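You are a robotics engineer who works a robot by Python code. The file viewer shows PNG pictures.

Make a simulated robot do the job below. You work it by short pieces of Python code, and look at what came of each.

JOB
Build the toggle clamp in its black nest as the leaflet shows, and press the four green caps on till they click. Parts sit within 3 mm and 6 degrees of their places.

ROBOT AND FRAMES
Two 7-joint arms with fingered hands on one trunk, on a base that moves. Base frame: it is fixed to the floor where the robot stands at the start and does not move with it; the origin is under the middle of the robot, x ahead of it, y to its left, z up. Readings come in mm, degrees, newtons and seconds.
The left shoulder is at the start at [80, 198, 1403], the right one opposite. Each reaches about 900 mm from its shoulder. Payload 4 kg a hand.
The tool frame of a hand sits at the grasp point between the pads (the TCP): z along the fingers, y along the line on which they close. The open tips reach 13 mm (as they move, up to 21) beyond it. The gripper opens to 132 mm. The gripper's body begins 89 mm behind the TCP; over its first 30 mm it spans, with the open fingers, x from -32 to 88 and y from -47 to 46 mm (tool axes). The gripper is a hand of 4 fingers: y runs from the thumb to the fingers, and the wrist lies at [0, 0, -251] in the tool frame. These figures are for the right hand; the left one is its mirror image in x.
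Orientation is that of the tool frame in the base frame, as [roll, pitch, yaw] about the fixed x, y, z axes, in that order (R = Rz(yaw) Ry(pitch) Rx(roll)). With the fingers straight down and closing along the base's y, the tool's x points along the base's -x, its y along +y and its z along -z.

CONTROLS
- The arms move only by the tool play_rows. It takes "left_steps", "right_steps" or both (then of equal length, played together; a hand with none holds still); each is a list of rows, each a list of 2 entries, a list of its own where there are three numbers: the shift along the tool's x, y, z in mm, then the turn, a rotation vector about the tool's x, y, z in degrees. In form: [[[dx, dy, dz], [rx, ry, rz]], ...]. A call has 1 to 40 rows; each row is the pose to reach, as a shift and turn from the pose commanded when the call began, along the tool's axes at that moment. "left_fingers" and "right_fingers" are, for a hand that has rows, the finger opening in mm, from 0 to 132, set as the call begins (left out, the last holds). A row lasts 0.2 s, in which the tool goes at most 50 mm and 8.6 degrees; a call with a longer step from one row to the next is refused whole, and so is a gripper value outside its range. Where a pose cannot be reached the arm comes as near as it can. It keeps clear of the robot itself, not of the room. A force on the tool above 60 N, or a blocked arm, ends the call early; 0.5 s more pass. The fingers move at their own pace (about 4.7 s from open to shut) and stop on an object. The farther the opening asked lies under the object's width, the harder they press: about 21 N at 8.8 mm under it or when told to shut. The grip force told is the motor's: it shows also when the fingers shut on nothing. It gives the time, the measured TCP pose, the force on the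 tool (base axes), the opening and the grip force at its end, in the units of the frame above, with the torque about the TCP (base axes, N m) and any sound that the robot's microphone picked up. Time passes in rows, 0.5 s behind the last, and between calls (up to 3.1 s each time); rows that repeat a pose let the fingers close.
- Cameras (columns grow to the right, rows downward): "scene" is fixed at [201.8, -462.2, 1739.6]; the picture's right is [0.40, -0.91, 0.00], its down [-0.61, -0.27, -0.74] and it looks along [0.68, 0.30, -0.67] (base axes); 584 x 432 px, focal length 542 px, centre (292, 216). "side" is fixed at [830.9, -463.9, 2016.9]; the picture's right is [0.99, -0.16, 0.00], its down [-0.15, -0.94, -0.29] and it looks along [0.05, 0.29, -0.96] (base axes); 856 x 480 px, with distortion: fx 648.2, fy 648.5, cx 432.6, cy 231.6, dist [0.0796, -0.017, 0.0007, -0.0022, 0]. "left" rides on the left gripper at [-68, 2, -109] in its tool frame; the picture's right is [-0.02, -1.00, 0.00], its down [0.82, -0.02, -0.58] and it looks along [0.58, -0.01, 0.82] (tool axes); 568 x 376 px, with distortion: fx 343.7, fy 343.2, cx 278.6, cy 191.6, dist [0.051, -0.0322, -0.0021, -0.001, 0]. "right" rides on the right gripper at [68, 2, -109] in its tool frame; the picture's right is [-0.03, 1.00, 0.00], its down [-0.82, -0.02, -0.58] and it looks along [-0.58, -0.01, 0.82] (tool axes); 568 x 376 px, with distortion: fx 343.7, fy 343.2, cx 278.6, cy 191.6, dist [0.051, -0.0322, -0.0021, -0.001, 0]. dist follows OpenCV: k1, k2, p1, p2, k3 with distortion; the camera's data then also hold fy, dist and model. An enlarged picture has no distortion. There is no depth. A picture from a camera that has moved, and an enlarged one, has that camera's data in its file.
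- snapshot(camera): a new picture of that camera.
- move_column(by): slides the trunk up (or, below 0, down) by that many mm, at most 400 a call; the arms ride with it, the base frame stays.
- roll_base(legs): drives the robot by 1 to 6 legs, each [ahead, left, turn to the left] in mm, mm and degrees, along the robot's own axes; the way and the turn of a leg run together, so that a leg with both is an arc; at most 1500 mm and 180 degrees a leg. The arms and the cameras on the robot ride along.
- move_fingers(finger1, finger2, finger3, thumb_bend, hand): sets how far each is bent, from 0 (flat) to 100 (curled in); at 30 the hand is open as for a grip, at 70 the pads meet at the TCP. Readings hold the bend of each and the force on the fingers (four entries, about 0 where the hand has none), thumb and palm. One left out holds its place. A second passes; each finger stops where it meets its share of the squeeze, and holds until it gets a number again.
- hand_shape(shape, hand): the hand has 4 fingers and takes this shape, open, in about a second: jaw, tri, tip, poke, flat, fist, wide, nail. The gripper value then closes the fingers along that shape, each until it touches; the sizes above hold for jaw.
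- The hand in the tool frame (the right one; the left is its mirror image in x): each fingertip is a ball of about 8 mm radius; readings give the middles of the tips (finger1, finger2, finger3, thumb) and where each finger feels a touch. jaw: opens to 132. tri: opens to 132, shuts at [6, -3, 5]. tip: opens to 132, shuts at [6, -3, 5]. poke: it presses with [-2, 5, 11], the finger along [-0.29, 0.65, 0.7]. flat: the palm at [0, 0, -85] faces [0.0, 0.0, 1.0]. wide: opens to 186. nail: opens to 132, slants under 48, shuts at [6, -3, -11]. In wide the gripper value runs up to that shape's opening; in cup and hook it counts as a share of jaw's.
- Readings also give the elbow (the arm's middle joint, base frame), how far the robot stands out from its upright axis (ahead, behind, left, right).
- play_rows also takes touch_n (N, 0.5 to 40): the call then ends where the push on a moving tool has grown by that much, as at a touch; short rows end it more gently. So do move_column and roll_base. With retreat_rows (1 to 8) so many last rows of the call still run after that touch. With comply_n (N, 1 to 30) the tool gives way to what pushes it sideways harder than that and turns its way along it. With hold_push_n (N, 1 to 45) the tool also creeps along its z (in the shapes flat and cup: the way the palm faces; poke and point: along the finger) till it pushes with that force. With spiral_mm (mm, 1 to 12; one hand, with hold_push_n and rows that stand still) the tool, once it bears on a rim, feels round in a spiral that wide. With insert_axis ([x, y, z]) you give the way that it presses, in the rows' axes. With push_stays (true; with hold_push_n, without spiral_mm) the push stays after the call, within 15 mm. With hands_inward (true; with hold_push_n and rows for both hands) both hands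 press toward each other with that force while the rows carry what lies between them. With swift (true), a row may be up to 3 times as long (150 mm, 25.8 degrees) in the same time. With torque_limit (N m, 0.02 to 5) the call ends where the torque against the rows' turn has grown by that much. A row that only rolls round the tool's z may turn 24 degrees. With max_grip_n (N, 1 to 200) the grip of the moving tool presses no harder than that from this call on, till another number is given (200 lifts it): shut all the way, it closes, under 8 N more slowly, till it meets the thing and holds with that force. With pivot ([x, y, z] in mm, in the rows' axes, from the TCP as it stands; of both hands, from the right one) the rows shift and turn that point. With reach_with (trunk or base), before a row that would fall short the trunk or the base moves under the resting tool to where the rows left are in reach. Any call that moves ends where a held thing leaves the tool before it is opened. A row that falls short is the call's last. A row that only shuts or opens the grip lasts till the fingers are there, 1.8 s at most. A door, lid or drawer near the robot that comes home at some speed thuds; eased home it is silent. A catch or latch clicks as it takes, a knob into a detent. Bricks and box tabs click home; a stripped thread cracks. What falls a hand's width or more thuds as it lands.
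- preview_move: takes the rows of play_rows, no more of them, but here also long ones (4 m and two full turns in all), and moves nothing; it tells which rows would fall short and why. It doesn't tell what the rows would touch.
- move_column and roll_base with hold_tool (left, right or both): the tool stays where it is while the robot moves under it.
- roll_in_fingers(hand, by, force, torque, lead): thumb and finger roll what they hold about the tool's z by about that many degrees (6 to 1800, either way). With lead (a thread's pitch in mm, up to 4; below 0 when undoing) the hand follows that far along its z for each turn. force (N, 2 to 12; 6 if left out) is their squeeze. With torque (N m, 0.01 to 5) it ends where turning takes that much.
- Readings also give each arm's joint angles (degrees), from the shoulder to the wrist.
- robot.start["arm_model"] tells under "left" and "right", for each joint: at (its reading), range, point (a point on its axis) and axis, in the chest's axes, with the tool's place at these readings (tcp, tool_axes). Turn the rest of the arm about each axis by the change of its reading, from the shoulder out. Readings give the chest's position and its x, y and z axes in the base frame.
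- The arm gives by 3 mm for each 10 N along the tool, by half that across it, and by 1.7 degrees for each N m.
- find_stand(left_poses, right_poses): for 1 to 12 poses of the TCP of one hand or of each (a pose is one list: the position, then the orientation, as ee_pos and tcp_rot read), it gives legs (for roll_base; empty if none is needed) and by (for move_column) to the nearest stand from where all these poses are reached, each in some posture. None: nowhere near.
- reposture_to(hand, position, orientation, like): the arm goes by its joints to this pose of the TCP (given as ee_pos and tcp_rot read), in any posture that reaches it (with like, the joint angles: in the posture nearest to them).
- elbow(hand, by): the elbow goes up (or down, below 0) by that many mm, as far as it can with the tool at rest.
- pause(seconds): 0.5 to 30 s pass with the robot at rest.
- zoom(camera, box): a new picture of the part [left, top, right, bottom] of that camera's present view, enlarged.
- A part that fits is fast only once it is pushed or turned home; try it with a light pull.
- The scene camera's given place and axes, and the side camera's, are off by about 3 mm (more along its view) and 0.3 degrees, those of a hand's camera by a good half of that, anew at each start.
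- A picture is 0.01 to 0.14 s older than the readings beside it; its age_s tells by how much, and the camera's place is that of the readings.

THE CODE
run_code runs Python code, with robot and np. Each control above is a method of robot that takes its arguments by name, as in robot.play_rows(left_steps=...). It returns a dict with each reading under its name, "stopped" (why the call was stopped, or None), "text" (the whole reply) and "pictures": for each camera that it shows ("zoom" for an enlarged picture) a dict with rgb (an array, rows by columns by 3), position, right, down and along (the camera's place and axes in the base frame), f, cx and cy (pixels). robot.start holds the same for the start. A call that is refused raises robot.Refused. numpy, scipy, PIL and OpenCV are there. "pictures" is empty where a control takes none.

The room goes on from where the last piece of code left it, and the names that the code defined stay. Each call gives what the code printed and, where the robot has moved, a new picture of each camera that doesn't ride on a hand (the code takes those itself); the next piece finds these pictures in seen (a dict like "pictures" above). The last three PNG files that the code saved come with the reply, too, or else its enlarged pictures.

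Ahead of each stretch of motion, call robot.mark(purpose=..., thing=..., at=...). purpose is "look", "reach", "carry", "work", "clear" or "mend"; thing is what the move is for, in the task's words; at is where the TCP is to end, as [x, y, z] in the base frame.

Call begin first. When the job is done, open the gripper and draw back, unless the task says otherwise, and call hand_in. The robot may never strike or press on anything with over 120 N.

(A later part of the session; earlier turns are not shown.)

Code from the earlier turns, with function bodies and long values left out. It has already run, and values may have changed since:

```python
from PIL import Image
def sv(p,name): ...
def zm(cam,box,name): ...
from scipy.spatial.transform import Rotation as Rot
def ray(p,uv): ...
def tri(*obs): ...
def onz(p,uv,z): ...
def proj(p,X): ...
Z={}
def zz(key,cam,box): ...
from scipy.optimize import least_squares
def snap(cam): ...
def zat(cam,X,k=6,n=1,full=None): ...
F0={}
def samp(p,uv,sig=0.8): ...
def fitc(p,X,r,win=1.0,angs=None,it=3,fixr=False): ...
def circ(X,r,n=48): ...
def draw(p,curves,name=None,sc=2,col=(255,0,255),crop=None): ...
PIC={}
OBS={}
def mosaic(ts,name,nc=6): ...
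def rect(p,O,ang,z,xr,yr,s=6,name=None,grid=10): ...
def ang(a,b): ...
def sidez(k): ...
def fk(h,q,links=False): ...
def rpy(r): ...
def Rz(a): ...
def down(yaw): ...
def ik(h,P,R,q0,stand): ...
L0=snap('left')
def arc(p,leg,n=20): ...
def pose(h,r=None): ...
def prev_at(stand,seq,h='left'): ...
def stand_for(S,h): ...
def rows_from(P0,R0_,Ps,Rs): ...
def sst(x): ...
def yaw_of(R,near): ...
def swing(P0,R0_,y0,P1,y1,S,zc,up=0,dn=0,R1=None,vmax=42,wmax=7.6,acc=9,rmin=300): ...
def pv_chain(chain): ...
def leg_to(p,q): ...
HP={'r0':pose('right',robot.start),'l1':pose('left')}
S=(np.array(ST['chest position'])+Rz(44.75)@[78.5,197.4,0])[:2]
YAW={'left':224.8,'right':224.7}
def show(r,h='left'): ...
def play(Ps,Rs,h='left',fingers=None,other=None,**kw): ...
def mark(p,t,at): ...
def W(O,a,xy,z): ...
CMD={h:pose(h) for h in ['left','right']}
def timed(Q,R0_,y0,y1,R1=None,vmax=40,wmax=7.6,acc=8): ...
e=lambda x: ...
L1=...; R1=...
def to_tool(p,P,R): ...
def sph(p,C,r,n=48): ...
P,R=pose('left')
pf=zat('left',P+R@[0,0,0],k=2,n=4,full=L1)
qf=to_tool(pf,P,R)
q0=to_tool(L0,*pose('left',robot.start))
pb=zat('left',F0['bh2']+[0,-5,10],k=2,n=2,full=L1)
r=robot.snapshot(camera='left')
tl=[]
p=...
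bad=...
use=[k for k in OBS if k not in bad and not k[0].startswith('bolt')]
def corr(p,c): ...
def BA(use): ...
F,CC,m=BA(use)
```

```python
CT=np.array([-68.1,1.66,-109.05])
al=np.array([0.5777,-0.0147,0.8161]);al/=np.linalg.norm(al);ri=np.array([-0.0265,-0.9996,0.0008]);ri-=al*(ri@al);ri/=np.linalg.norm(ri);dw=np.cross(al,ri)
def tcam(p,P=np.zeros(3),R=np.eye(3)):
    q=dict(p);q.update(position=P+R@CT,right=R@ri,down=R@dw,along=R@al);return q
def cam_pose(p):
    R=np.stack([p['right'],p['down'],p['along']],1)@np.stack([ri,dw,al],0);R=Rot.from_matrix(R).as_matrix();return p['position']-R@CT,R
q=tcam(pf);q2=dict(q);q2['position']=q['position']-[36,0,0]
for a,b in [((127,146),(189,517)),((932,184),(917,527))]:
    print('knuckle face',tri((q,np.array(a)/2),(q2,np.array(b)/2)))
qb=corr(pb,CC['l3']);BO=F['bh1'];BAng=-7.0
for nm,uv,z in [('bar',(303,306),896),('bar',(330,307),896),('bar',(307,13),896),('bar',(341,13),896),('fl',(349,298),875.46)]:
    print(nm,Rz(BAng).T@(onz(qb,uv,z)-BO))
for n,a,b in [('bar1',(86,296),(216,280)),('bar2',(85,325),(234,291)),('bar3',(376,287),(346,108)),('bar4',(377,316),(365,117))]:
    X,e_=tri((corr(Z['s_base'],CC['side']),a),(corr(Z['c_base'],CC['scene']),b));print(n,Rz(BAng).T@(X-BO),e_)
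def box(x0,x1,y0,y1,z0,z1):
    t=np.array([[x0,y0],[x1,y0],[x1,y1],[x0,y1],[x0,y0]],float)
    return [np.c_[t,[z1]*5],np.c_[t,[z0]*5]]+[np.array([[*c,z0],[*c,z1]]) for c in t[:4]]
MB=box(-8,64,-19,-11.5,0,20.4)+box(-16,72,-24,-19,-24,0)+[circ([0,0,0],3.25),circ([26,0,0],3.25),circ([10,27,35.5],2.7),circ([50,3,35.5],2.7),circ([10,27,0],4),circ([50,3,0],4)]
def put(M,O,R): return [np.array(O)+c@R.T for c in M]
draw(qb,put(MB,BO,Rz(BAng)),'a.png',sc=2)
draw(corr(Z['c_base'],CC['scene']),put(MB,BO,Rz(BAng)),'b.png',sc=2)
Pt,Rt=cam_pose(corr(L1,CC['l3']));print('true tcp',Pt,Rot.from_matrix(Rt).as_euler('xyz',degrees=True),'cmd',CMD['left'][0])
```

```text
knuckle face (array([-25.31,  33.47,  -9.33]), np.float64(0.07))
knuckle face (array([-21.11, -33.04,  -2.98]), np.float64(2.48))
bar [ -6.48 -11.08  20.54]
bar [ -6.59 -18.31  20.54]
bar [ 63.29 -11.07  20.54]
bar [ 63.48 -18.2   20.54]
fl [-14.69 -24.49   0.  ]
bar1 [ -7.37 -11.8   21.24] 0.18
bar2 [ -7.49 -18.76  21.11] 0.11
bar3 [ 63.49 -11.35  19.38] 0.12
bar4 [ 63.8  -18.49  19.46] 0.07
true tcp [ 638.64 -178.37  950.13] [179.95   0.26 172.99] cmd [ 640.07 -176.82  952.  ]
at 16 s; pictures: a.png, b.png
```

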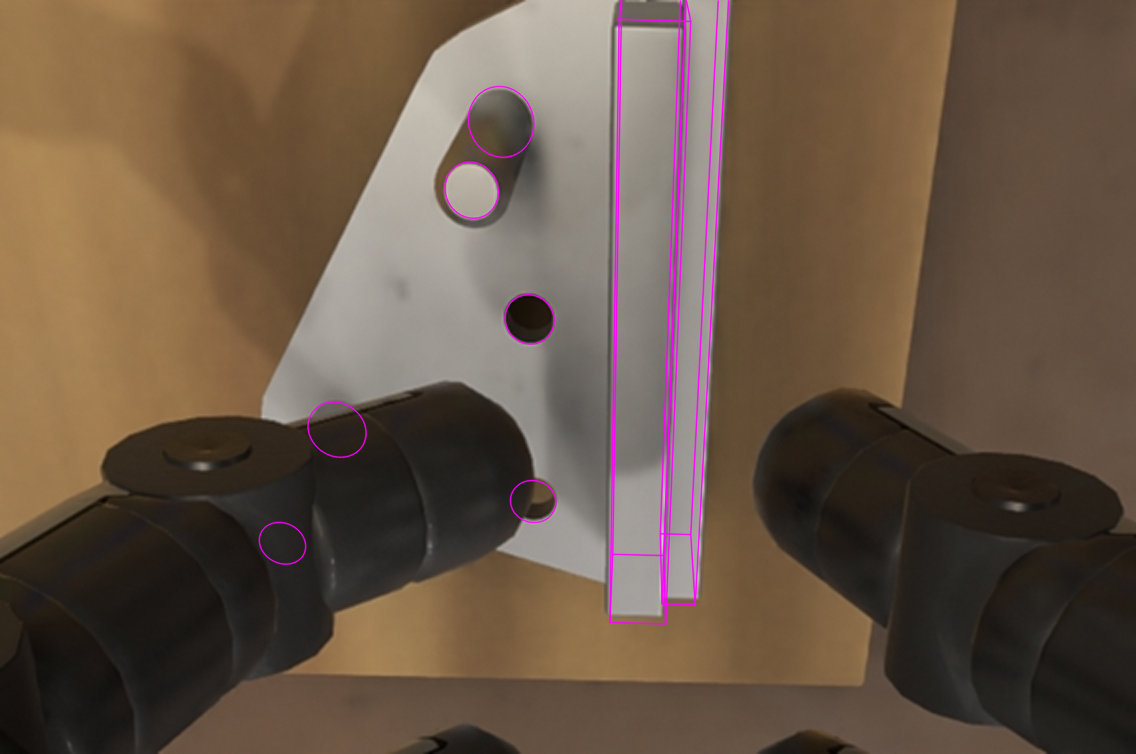

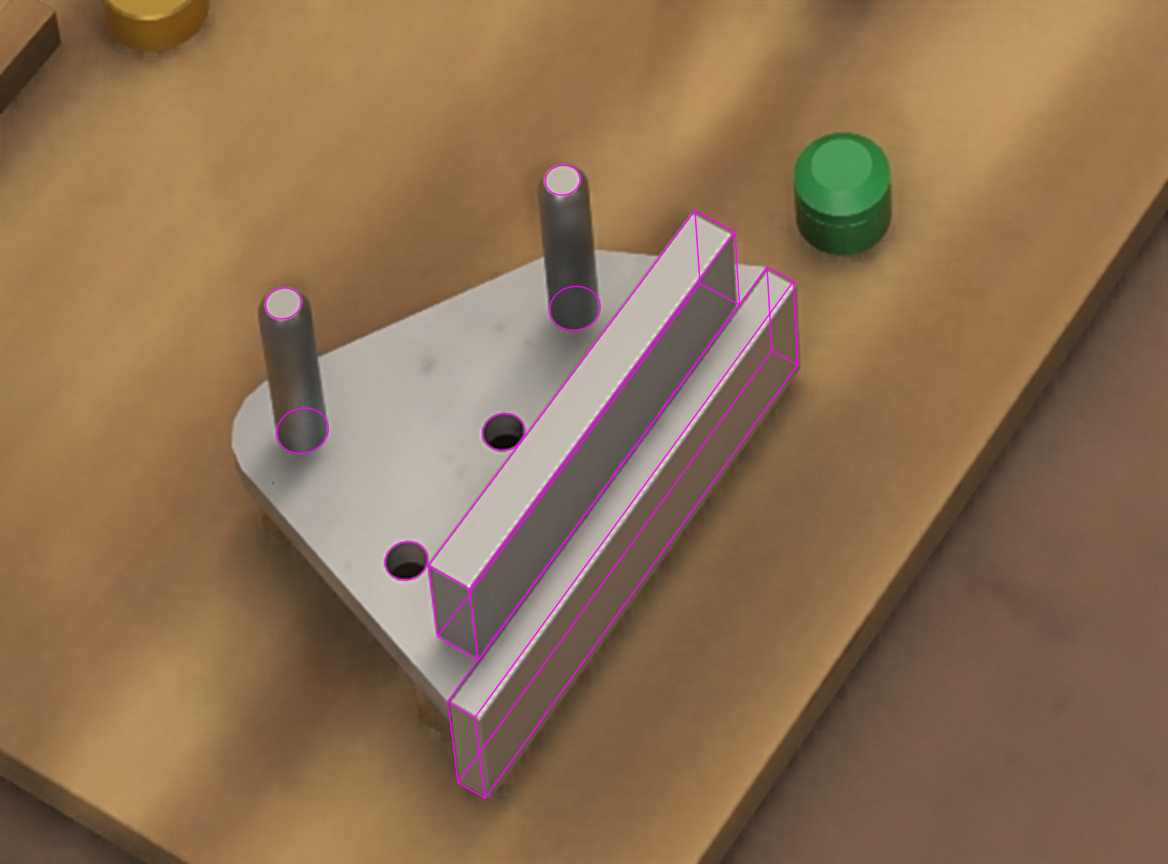

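```python
def line(P1,R1=None,vmax=30,acc=7,h='left',wmax=7.6):
    P0,R0_=CMD[h];R1=R0_ if R1 is None else R1;P1=np.array(P1,float)
    rv=Rot.from_matrix(R0_.T@R1).as_rotvec();L=max(np.linalg.norm(P1-P0),np.degrees(np.linalg.norm(rv))*vmax/wmax,1e-3)
    for n in range(1,200):
        i=np.arange(n);v=np.minimum(vmax,np.minimum(acc*(i+0.8),acc*(n-i-0.3)))
        if v.sum()>=L: break
    u=np.cumsum(v)/v.sum()
    return [P0+x*(P1-P0) for x in u],[R0_@Rot.from_rotvec(x*rv).as_matrix() for x in u]
def sink(P1,R1=None,vmax=20,acc=5):
    """sideways part and turn done in the first 60 % of the way down"""
    P0,R0_=CMD['left'];Ps,Rs=line(P1,R1,vmax,acc);R1=Rs[-1];rv=Rot.from_matrix(R0_.T@R1).as_rotvec();o=[],[]
    for P in Ps:
        u=sst((P[2]-P0[2])/(P1[2]-P0[2])/0.6);o[0].append(np.r_[P0[:2]+u*(np.array(P1[:2])-P0[:2]),P[2]]);o[1].append(R0_@Rot.from_rotvec(u*rv).as_matrix())
    return o
def grip(w,n=1,**kw): return play([CMD['left'][0]]*n,[CMD['left'][1]]*n,fingers=w,**kw)
CMD['left']=(Pt,Rt)
G=W(BO,BAng,(14.5,-14.9),893.2)
mark('reach','base plate of the toggle clamp',G)
r=play(*sink(G,down(173)))
L1=snap('left');Pt,Rt=cam_pose(L1);print(Pt,Rot.from_matrix(Rt).as_euler('xyz',degrees=True))
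pb=zat('left',Pt,k=1.8,n=2,full=L1);draw(pb,put(MB,BO,Rz(BAng)),'a.png',sc=2)
sv(zat('scene',G,k=5),'b.png')
```

```text
t 17.8 stop: None | pos [638.1, -177.1, 895.1] rot [-180.0, -0.1, 173.0] F [0.1, -0.3, 0.0] T [0.03, 0.01, 0.04] gap 20.6 grip 0.0
   tips [[-18.4, 17.8, 4.9], [18.0, 17.5, 5.4], [16.4, -17.7, 6.1], [-17.9, -17.8, 5.4]] ff [0.0, 0.0, 0.0, 0.1, 0.0, 0.0] bend [64.0, 64.0, 64.0, 64.0] q [93.5, -10.0, 43.7, 69.5, 46.7, -129.5, -8.5] chest z 1397.1
   >> left joints allow a turn about the tool's z of: [170.0, -190.0]
   >> stops so far: 1
   meas-cmd [0.79 0.91 1.9 ] [0.01 0.1  0.  ]
[ 638.63 -177.3   895.41] [179.93  -0.05 173.  ]
at 18 s; pictures: scene, side, a.png, b.png
```

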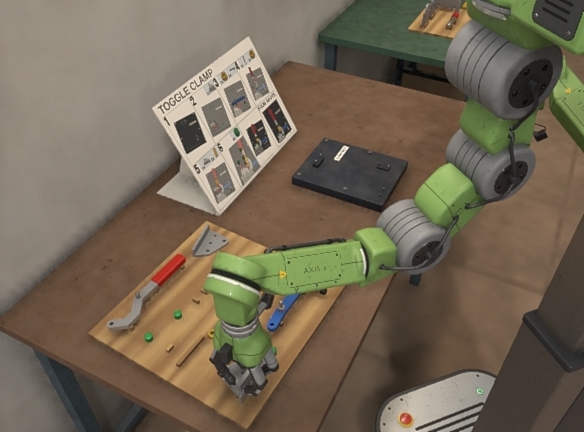

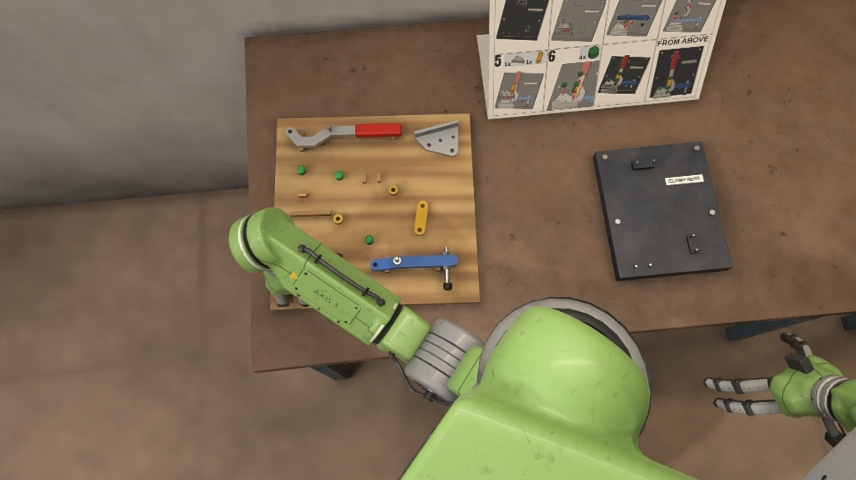

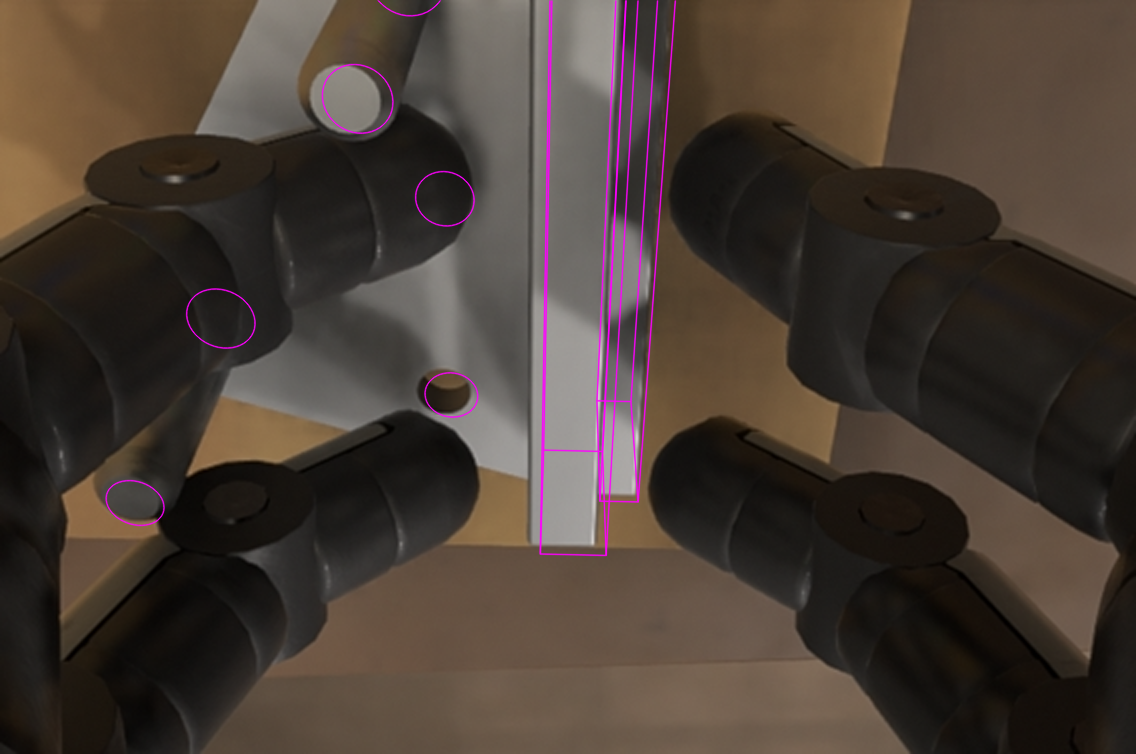

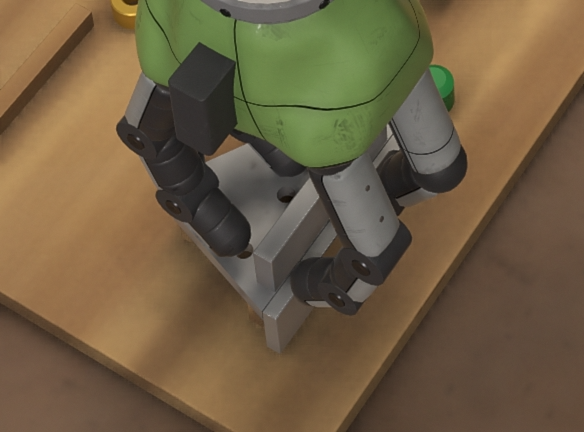

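```python
FB={'A':([10,27,35.5],2.7),'B':([50,3,35.5],2.7),'h1':([0,0,0],3.27)}
def look_left(feats,O,R,win=1.5,k=4,name='a.png'):
    """feats in part frame; O,R = guess of part in tool frame. Returns observations (tool-frame cameras)"""
    full=tcam(snap('left'));obs={};tl=[]
    for nm,(x,r0_) in feats.items():
        p=tcam(zat('left',O+R@np.array(x,float),k=k,n=2,full=full));q=to_tool(p,O,R)
        X,r_,e_,uv=fitc(q,x,r0_,win=win,fixr=True,it=3);X,r_,e_,uv=fitc(q,X,r0_,win=0.4,it=2)
        obs[nm]=(p,uv,np.array(x,float));print('   ',nm,'d',X-x,'r %.2f e %.3f'%(r_,e_))
        q['rgb']=255*(q['rgb']/255)**0.7
        tl.append(draw(q,[circ(X,r_)],sc=1.5,crop=(uv[0],uv[1],90)))
    if name: mosaic(tl,name,len(tl))
    return obs
def pnp(obs,O,R,sp=(2,2,2),sr=(2,2,2),se=0.03):
    def f(v):
        Rn=Rot.from_rotvec(np.radians(v[3:])).as_matrix();o=[]
        for p,uv,x in obs.values():
            c,d=ray(p,uv);o+=list(np.cross(Rn@(O+R@x)+v[:3]-c,d)/se)
        return np.r_[o,v[:3]/sp,v[3:]/sr]
    s=least_squares(f,np.zeros(6));Rn=Rot.from_rotvec(np.radians(s.x[3:])).as_matrix()
    print('   pnp change',s.x,'cost %.1f'%s.cost);return Rn@O+s.x[:3],Rn@R
def rel(P,R,O,Ro): return R.T@(O-P),R.T@Ro
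def eul(R): return Rot.from_matrix(R).as_euler('xyz',degrees=True)
def tool_for(Ow,Rw,Ot,Rt_): R=Rw@Rt_.T;return Ow-R@Ot,R
Oh,Rh=rel(Pt,Rt,BO,Rz(BAng));ob=look_left(FB,Oh,Rh);Oh,Rh=pnp(ob,Oh,Rh)
P,R=tool_for(BO,Rz(BAng),Oh,Rh);print('tool by vision',P,eul(R))
CMD['left']=(P,down(173))
mark('reach','base plate of the toggle clamp',G)
r=play([G+[0,0,0.3]]*2,[down(173)]*2,fingers=0)
ob=look_left(FB,Oh+[0,0,-1.5],Rh);Oh,Rh=pnp(ob,Oh,Rh)
P,R=tool_for(BO,Rz(BAng),Oh,Rh);print('tool by vision',P,eul(R));L1=snap('left');print(cam_pose(L1)[0],eul(cam_pose(L1)[1]))
sv(zat('left',P,k=1.8,full=L1),'b.png')
```

```text
A d [0.52 0.34 0.  ] r 2.71 e 0.016
    B d [-0.09  0.92  0.  ] r 2.70 e 0.004
    h1 d [0.46 0.85 0.  ] r 3.29 e 0.007
   pnp change [ 0.58  1.07  1.66 -0.03 -0.07 -0.23] cost 0.5
tool by vision [ 639.08 -178.44  897.06] [179.96  -0.12 172.77]
t 18.6 stop: None | pos [636.0, -178.7, 891.9] rot [-180.0, -0.1, 173.0] F [0.1, -0.2, 0.2] T [-0.03, -0.01, -0.01] gap 4.8 grip 0.1
   tips [[-18.7, 12.5, 4.8], [18.0, 12.4, 4.9], [17.9, -11.5, 5.5], [-17.8, -9.4, 6.2]] ff [0.7, 0.6, 0.2, 0.0, 1.9, 0.0] bend [68.0, 68.0, 68.0, 70.0] q [93.7, -9.4, 43.0, 69.1, 46.1, -128.6, -9.3] chest z 1397.1
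   >> left_touch: [[-18.3, 5.2, 5.1], [18.7, 5.2, 5.1], -, [-18.1, -2.4, 6.0]]
   >> left joints allow a turn about the tool's z of: [170.0, -190.0]
   >> stops so far: 1
   meas-cmd [-1.31 -0.69 -1.6 ] [ 0.01  0.1  -0.  ]
    A d [-1.41  0.01  0.  ] r 2.66 e 0.066
    B d [ 0.29 -0.17  0.  ] r 2.62 e 0.051
    h1 d [1.32 0.58 0.  ] r 3.42 e 0.021
   pnp change [-1.88 -0.39 -2.45 -2.85 -1.38 -0.85] cost 2.6
tool by vision [ 637.19 -177.9   894.65] [-177.18   -1.48  171.89]
[ 636.02 -178.05  891.59] [-179.92   -0.04  172.96]
at 19 s; pictures: scene, side, a.png, b.png
```

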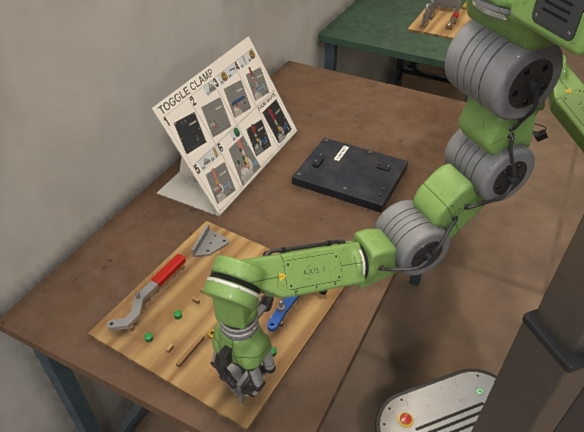

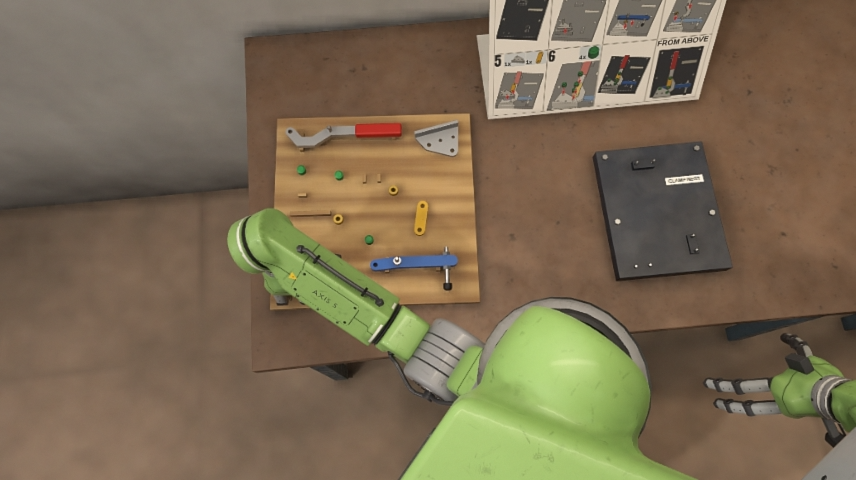

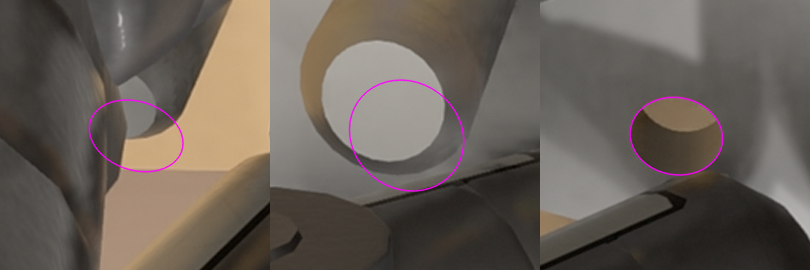

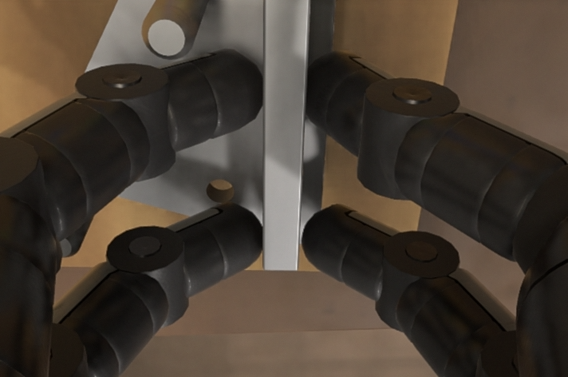

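```python
def findc(p,X,r,rng=3,step=0.15,angs=None):
    a=np.radians(np.arange(0,360,10.) if angs is None else np.array(angs));D=np.stack([np.cos(a),np.sin(a),0*a],-1)
    g=np.arange(-rng,rng+1e-6,step);gx,gy=np.meshgrid(g,g);C=np.array(X,float)+np.stack([gx,gy,0*gx],-1).reshape(-1,1,3)
    d=samp(p,proj(p,C+D*(r+0.2)))-samp(p,proj(p,C+D*(r-0.2)))
    d=d/np.sqrt(np.linalg.norm(d,axis=-1,keepdims=True)+2)
    return C[np.linalg.norm(d.mean(1),axis=-1).argmax(),0]
def getc(p,X,r,rng=3,angs=None,fixr=False):
    X=findc(p,X,r,rng,angs=angs);return fitc(p,X,r,win=0.45,it=2,angs=angs,fixr=fixr)
def gam(p,g=0.7):
    q={k:v for k,v in p.items() if k[0]!='_'};q['rgb']=255*(p['rgb']/255.)**g;return q
def look_left(feats,O,R,rng=3,k=4,name='a.png',fixr=False):
    full=tcam(snap('left'));obs={};tl=[]
    for nm,ft in feats.items():
        x,r0_=ft[:2];an=ft[2] if len(ft)>2 else None
        p=tcam(zat('left',O+R@np.array(x,float),k=k,n=2,full=full));q=to_tool(p,O,R)
        X,r_,e_,uv=getc(q,x,r0_,rng,angs=an,fixr=fixr or an is not None)
        obs[nm]=(p,uv,np.array(x,float));print('   ',nm,'d',X-x,'r %.2f e %.3f'%(r_,e_))
        tl.append(draw(gam(q),[circ(X,r_)],sc=1.5,crop=(uv[0],uv[1],90)))
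    if name: mosaic(tl,name,len(tl))
    return obs
CMD['left']=(np.array([636.2,-178.2,891.7]),down(173))
NO=np.array([1235.38,-240.08,0]);NA=-3.0
def NW(x,y,z): return W(NO,NA,(x,y),z)
mark('carry','base plate of the toggle clamp',NW(13.3,-14.9,888))
r=play(*line(CMD['left'][0]+[0,0,30],acc=5))
Oh,Rh=rel(np.array([636.1,-178.2,891.7]),down(173),BO,Rz(BAng))
ob=look_left(FB,Oh,Rh);Oh,Rh=pnp(ob,Oh,Rh,sp=(1,1,.5))
L1=snap('left');pb=tcam(zat('left',[0,0,0],k=1.8,full=tcam(L1),n=2))
MB=box(-7,63.5,-18.6,-11.2,0,20.4)+box(-15.5,72,-24.3,-19,-24,0)+[circ([0,0,0],3.25),circ([26,0,0],3.25),circ([10,27,35.5],2.7),circ([50,3,35.5],2.7),circ([10,27,0],4),circ([50,3,0],4)]
draw(pb,put(MB,Oh,Rh),'b.png')
P,R=cam_pose(L1);draw(corr(zat('scene',P+[0,0,-15],k=6),CC['scene']),put(MB,P+R@Oh,R@Rh),'c.png')
```

```text
t 20.1 stop: None | pos [636.8, -177.5, 921.0] rot [-179.9, -0.2, 173.0] F [-0.1, -0.3, -3.4] T [-0.01, 0.03, 0.0] gap 3.0 grip 21.2
   tips [[-18.0, 10.6, 5.1], [17.4, 10.0, 4.7], [17.8, -7.9, 3.9], [-17.6, -8.4, 5.2]] ff [18.5, 18.6, 18.1, 0.1, 18.7, 0.0] bend [69.0, 69.0, 70.0, 69.0] q [93.6, -11.3, 48.7, 69.1, 50.4, -135.2, -4.8] chest z 1397.1
   >> left_touch: [[-18.5, 4.6, 5.1], [17.8, 4.8, 5.4], [17.5, -3.3, 4.3], [-17.8, -2.7, 5.3]]
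   >> left joints allow a turn about the tool's z of: [180.0, -190.0]
   >> stops so far: 1
   meas-cmd [ 0.6  0.7 -0.7] [-0.07  0.21  0.  ]
    A d [-2.81 -0.37  0.  ] r 2.81 e 0.064
    B d [1.2  1.31 0.  ] r 2.62 e 0.019
    h1 d [ 0.45 -0.09  0.  ] r 3.33 e 0.030
   pnp change [-2.97 -0.33 -0.9  -3.73  0.5  -4.07] cost 10.1
at 20 s; pictures: scene, side, a.png, b.png, c.png
```

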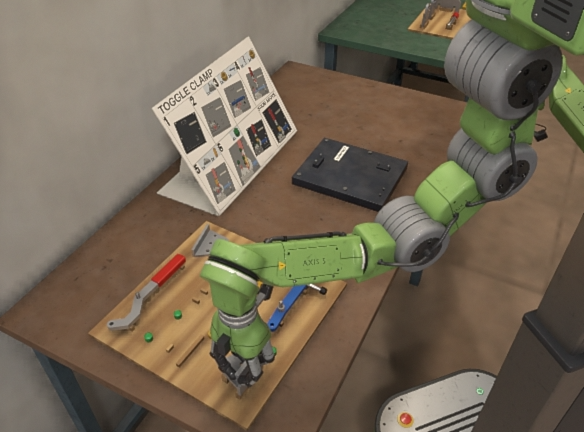

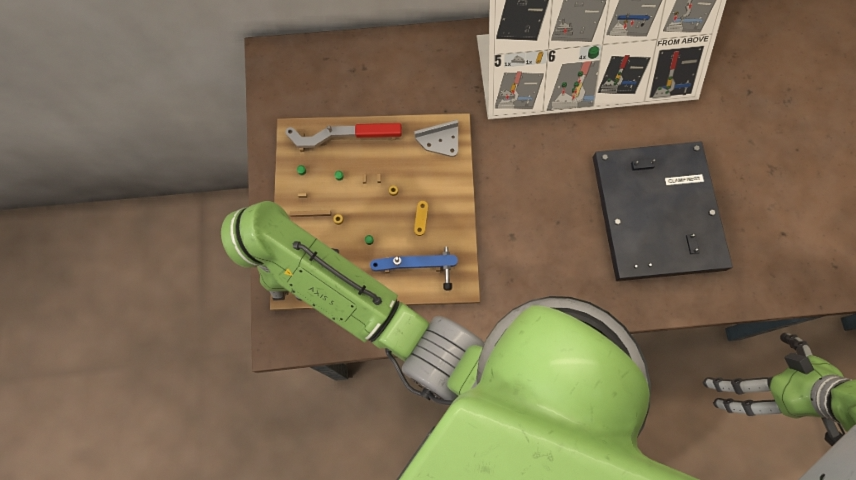

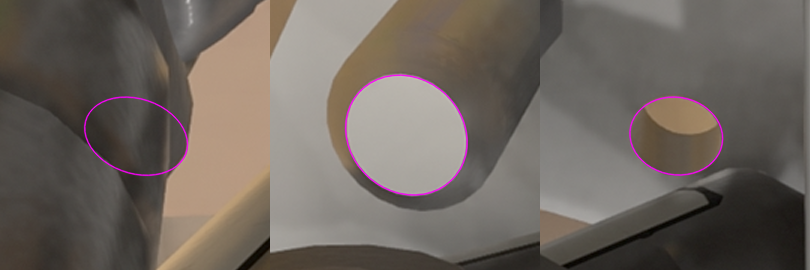

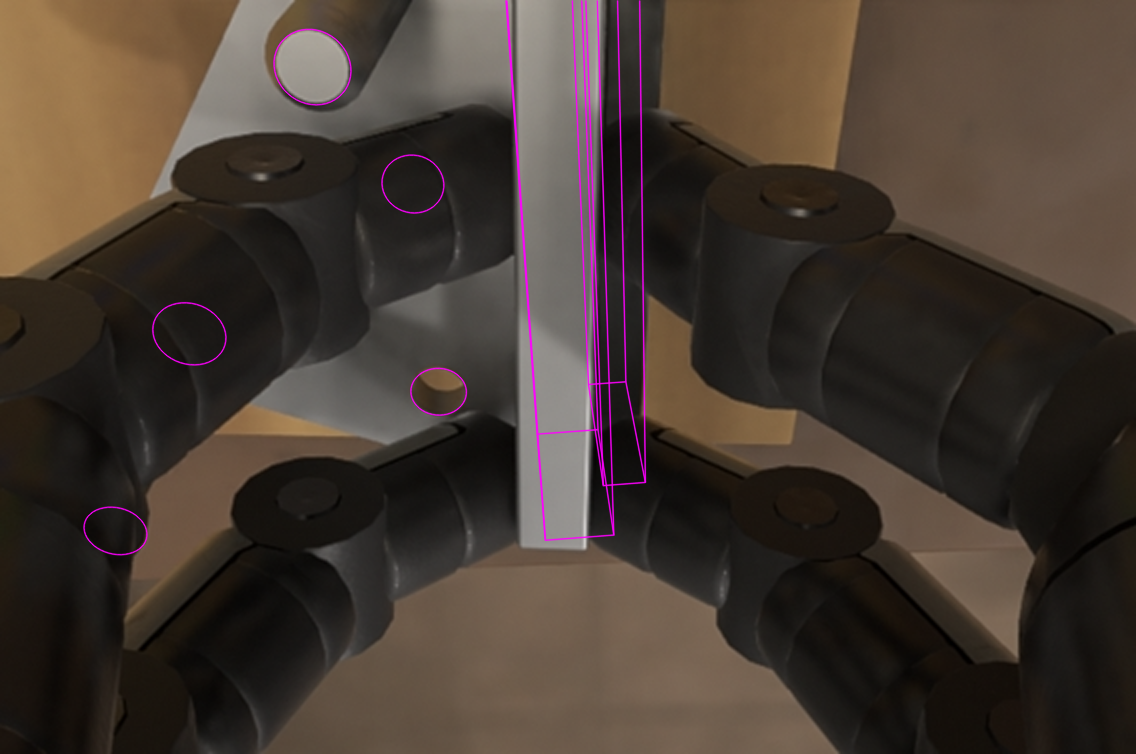

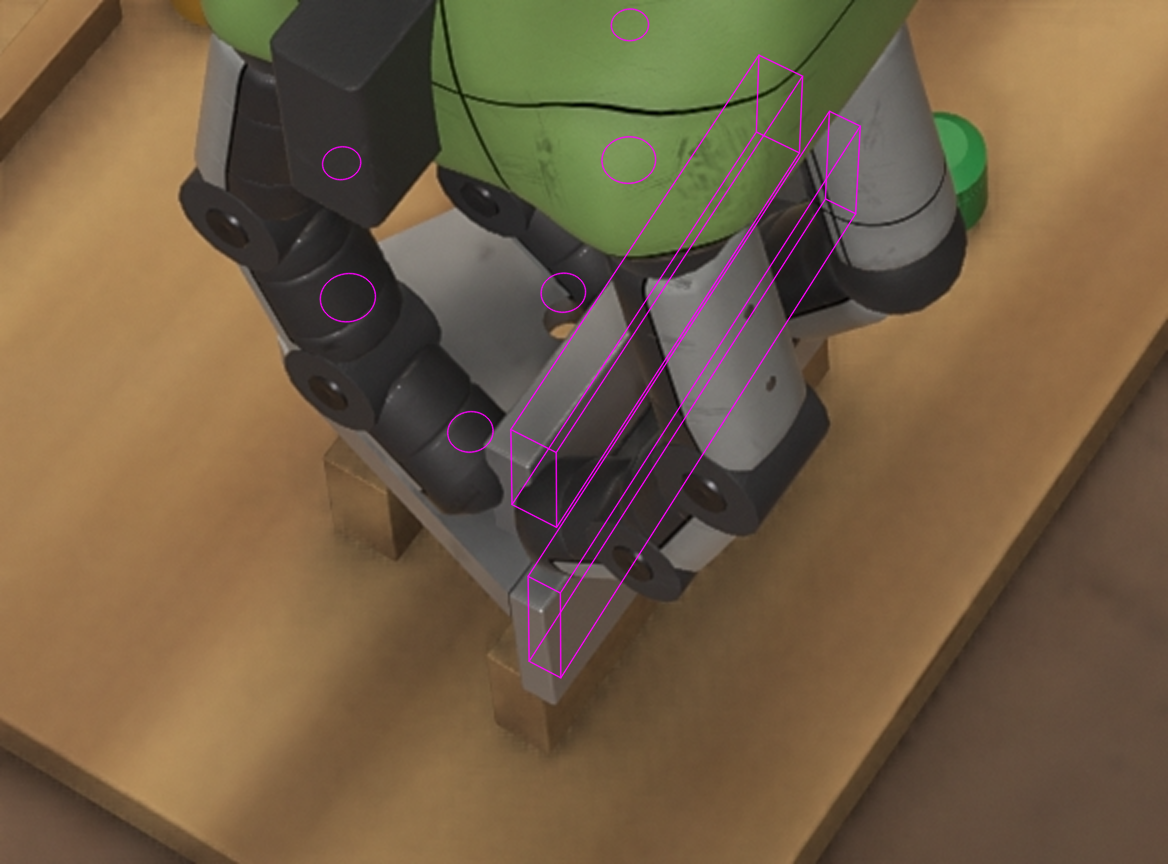

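```python
ob.pop('A');Oh,Rh=rel(np.array([636.1,-178.2,891.7]),down(173),BO,Rz(BAng));Oh,Rh=pnp(ob,Oh,Rh,sp=(.7,.7,.5),sr=(2,1,.3))
def go(P1,y1,zc,up=0,dn=0,R1=None,fingers=None,rmin=385,vmax=40,acc=8,**kw):
    Ps,Rs=swing(*CMD['left'],YAW['left'],P1,y1,S,zc,up=up,dn=dn,R1=R1,vmax=vmax,acc=acc,rmin=rmin)
    t=robot.preview_move(left_steps=rows_from(*CMD['left'],Ps,Rs))['text'].split('\n')[0];print(len(Ps),t)
    assert 'short' not in t
    return play(Ps,Rs,fingers=fingers,**kw)
Pg,Rg=tool_for(NW(0,0,871.5+24),Rz(NA),Oh,Rh);print(Pg,eul(Rg))
r=go(Pg,177,958,dn=12,R1=Rg)
L1=snap('left');R1=snap('right');P,R=cam_pose(L1);print(P,eul(R))
pb=tcam(zat('left',[0,0,10],k=1.8,full=tcam(L1),n=2));draw(pb,put(MB,Oh,Rh),'a.png')
pr=corr(zat('right',NW(28,0,885),k=3,full=R1,n=3),CC['r1'])
MN=[circ(F[k],1.9) for k in['n1','n2']]+[circ(F[k],1.4) for k in['g1','g2','g3','g4']]
def flip(im,name): Image.fromarray(im[::-1,::-1]).save(name)
flip(draw(gam(pr),put(MB,P+R@Oh,R@Rh)+MN),'b.png')
pc=corr(zat('scene',NW(20,0,885),k=6,n=2),CC['scene']);draw(pc,put(MB,P+R@Oh,R@Rh)+MN,'c.png')
```

```text
pnp change [-0.47  0.71 -0.05  2.54  0.9  -0.08] cost 2.0
[1247.37 -256.67  911.65] [177.46   0.9  176.9 ]
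24 every row is in reach
t 25.9 stop: None | pos [1248.9, -257.6, 909.0] rot [177.4, 0.8, 177.0] F [-0.2, 0.0, -3.2] T [-0.04, 0.03, 0.02] gap 3.2 grip 21.1
   tips [[-18.0, 10.6, 5.1], [17.4, 10.0, 4.7], [18.3, -7.9, 4.9], [-18.7, -8.0, 4.5]] ff [20.6, 17.9, 17.3, 0.1, 21.2, 0.0] bend [69.0, 69.0, 70.0, 69.0] q [-15.0, -31.4, 70.5, 60.9, 39.8, -121.3, 98.5] chest z 1393.6
   >> left_touch: [[-19.3, 5.3, 5.5], [18.2, 4.5, 3.6], [19.3, -3.2, 5.1], [-18.5, -2.7, 4.4]]
   >> left joints allow a turn about the tool's z of: [280.0, -80.0]
   >> stops so far: 1
   meas-cmd [ 1.53 -0.93 -2.65] [0.06 0.09 0.1 ]
[1249.19 -256.65  909.11] [177.51   0.74 176.84]
at 26 s; pictures: scene, side, a.png, b.png, c.png
```

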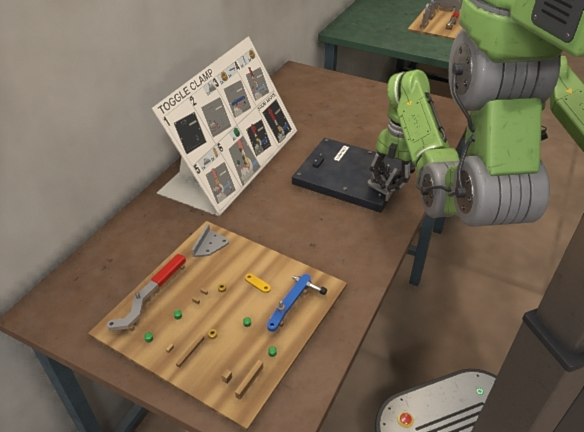

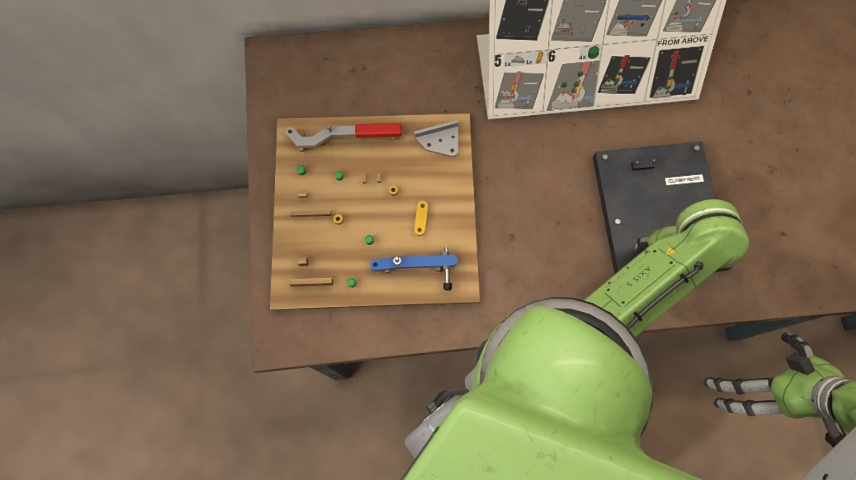

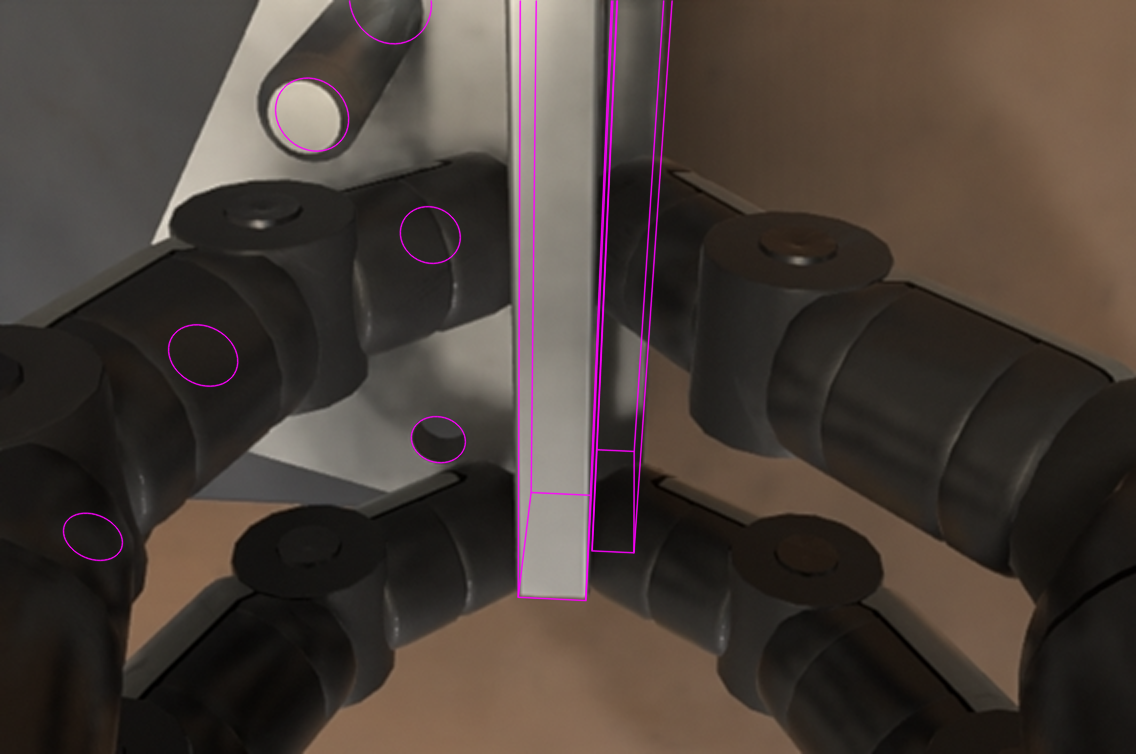

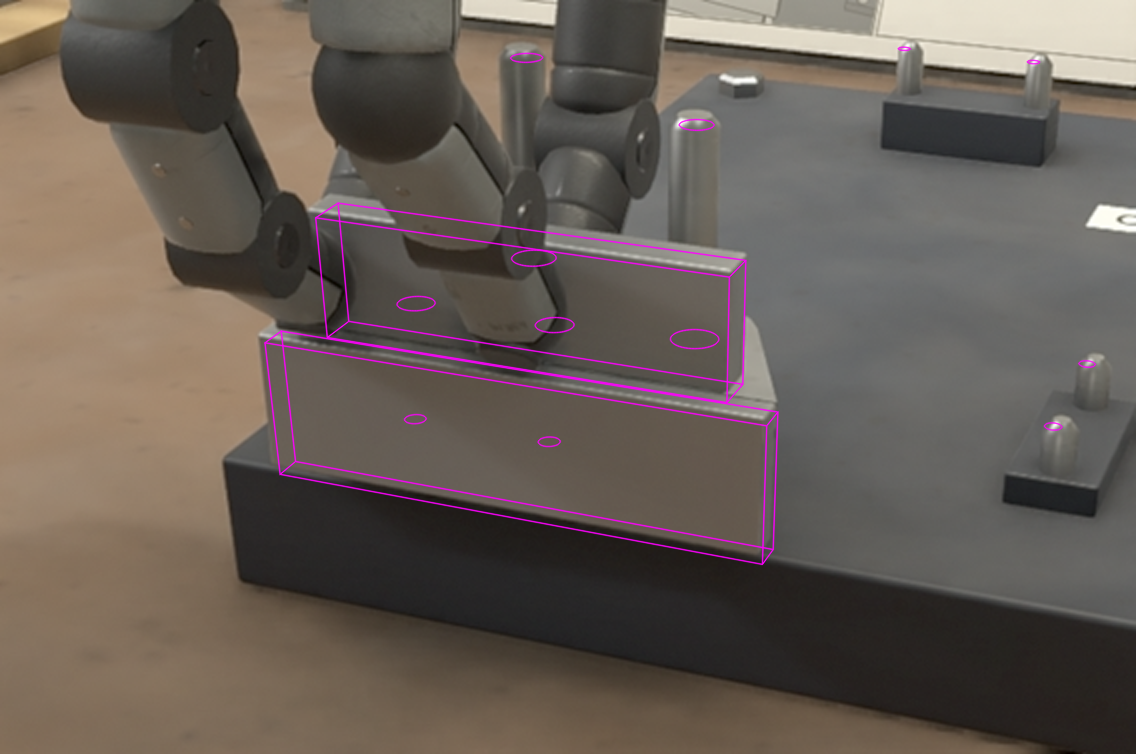

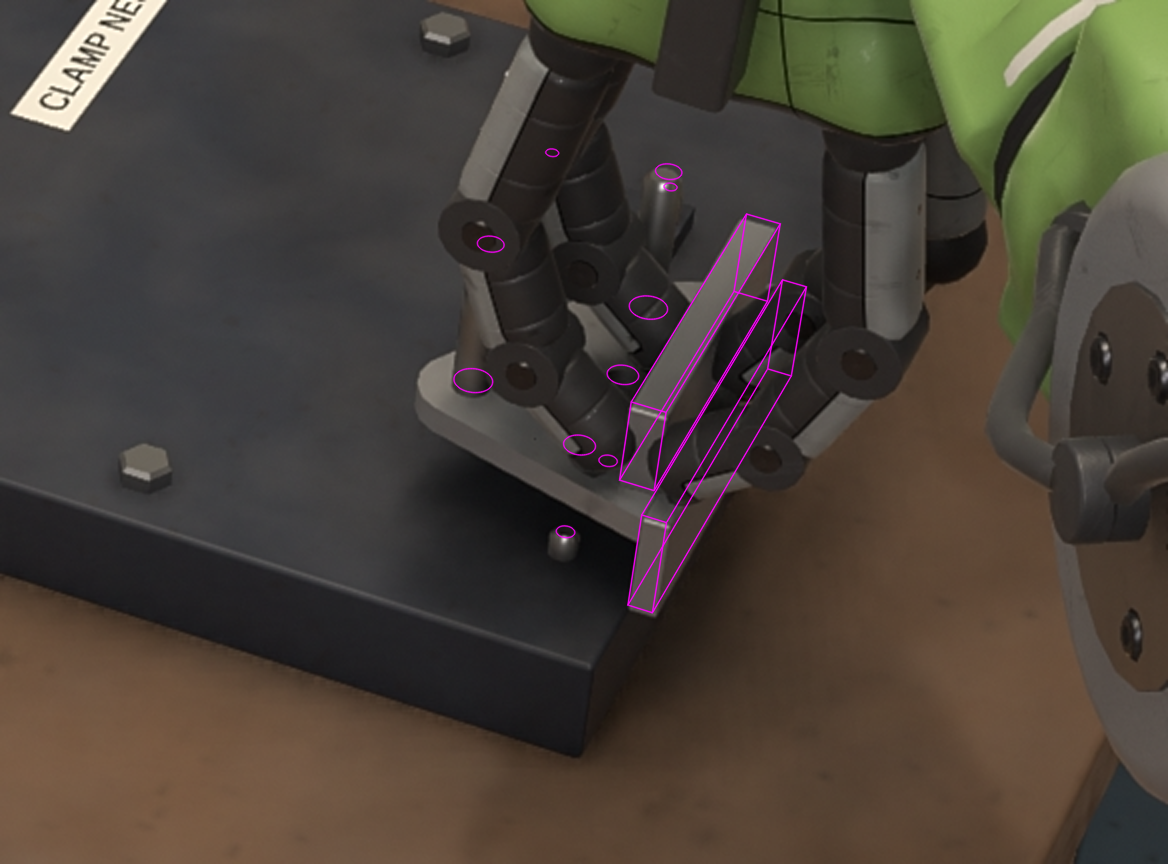

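```python
def edge_pts(p,A,B,off=0,n=12,w=1.2,pol=0):
    """edge points near the 3D segment A-B (shifted by off mm across the view); w = search half width in mm"""
    A=np.array(A,float);B=np.array(B,float);X=A+np.linspace(0,1,n)[:,None]*(B-A);d=(B-A)/np.linalg.norm(B-A)
    N=np.cross(d,X-p['position']);N/=np.linalg.norm(N,axis=1,keepdims=True);t=np.linspace(-w,w,61)
    I=np.mean([samp(p,proj(p,X[:,None]+s*d+N[:,None]*(off+t)[None,:,None])) for s in(-.6,-.3,0,.3,.6)],0)
    g=np.gradient(I,axis=1);Gm=np.linalg.norm(g,axis=-1) if pol==0 else pol*g.sum(-1)
    j=Gm.argmax(1);ok=(j>1)&(j<59);uv=proj(p,X+N*(off+t[j])[:,None])
    ok&=(uv[:,0]>2)&(uv[:,1]>2)&(uv[:,0]<p['rgb'].shape[1]-3)&(uv[:,1]<p['rgb'].shape[0]-3)
    return uv[ok]
def rays(p,uv):
    uv=np.atleast_2d(uv);d=((uv[:,:1]-p['cx'])/p['f'])*p['right']+((uv[:,1:]-p['cy'])/p['f'])*p['down']+p['along'];return d/np.linalg.norm(d,axis=1,keepdims=True)
def ldist(p,uv,A,B):
    D=rays(p,uv);d=np.array(B,float)-A;d/=np.linalg.norm(d);N=np.cross(d,D);N/=np.linalg.norm(N,axis=1,keepdims=True)
    return -N@(np.array(A,float)-p['position'])
ps=corr(Z['s_nest'],CC['side']);pcn=corr(Z['c_nest'],CC['scene']);REF=corr(PIC['nest','r1'],CC['r1'])
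pc1=corr(PIC['n1','scene'],CC['scene']);ps1=corr(PIC['n1','side'],CC['side'])
for a,b,c in [((291,456),(437,376),(977/2,350/2)),((648,421),(554,177),(18/2,180/2))]:
    X,e_=tri((ps,a),(pcn,b),(REF,c));print(Rz(NA).T@(X-NO),e_)
for a,b in [((552,22),(177,70)),((219,54),(30,247))]:
    X,e_=tri((ps,a),(pcn,b));print(Rz(NA).T@(X-NO),e_)
print('bottom',tri((pcn,(433,408)),(REF,(963/2,254/2))))
for nm,seg,x0 in [('front',lambda v:(NW(-25,v[0],v[1]),NW(60,v[0],v[1])),[-18,865.5]),('left',lambda v:(NW(v[0],-10,v[1]),NW(v[0],60,v[1])),[-34,865.5])]:
    E=[(p,edge_pts(p,*seg(x0),w=1.5)) for p in(ps1,pc1,REF)]
    s=least_squares(lambda v:np.concatenate([ldist(p,uv,*seg(v)) for p,uv in E]),x0,loss='cauchy',f_scale=.15);print(nm,s.x,[np.median(ldist(p,uv,*seg(s.x))).round(2) for p,uv in E])
for nm,p,uv in [('rest arm',REF,(278/2,331/2)),('rest arm',REF,(350/2,341/2))]: pass
print('arm rest top',tri((ps,(547,374)),(REF,(277/2,331/2))),'handle rest top',tri((ps,(407,101)),(REF,(319/2,630/2))))
```

```text
[-32.31 -17.65 864.61] 1.15
[172.21 -18.05 864.83] 0.31
[172.82 230.65 864.43] 0.34
[-30.68 231.   864.14] 0.05
bottom (array([1203.6 , -257.02,  840.85]), np.float64(0.09))
front [-17.53 864.41] [np.float64(0.27), np.float64(-0.13), np.float64(0.0)]
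numpy/_core/fromnumeric.py:3860: RuntimeWarning: Mean of empty slice.
  return _methods._mean(a, axis=axis, dtype=dtype,
numpy/_core/_methods.py:144: RuntimeWarning: invalid value encountered in scalar divide
  ret = ret.dtype.type(ret / rcount)
left [-1021.08  1738.6 ] [np.float64(nan), np.float64(0.0), np.float64(nan)]
arm rest top (array([1353.69, -232.85,  871.48]), np.float64(0.41)) handle rest top (array([1314.89,  -59.7 ,  877.72]), np.float64(0.05))
at 26 s; pictures: none, as the robot has not moved
```

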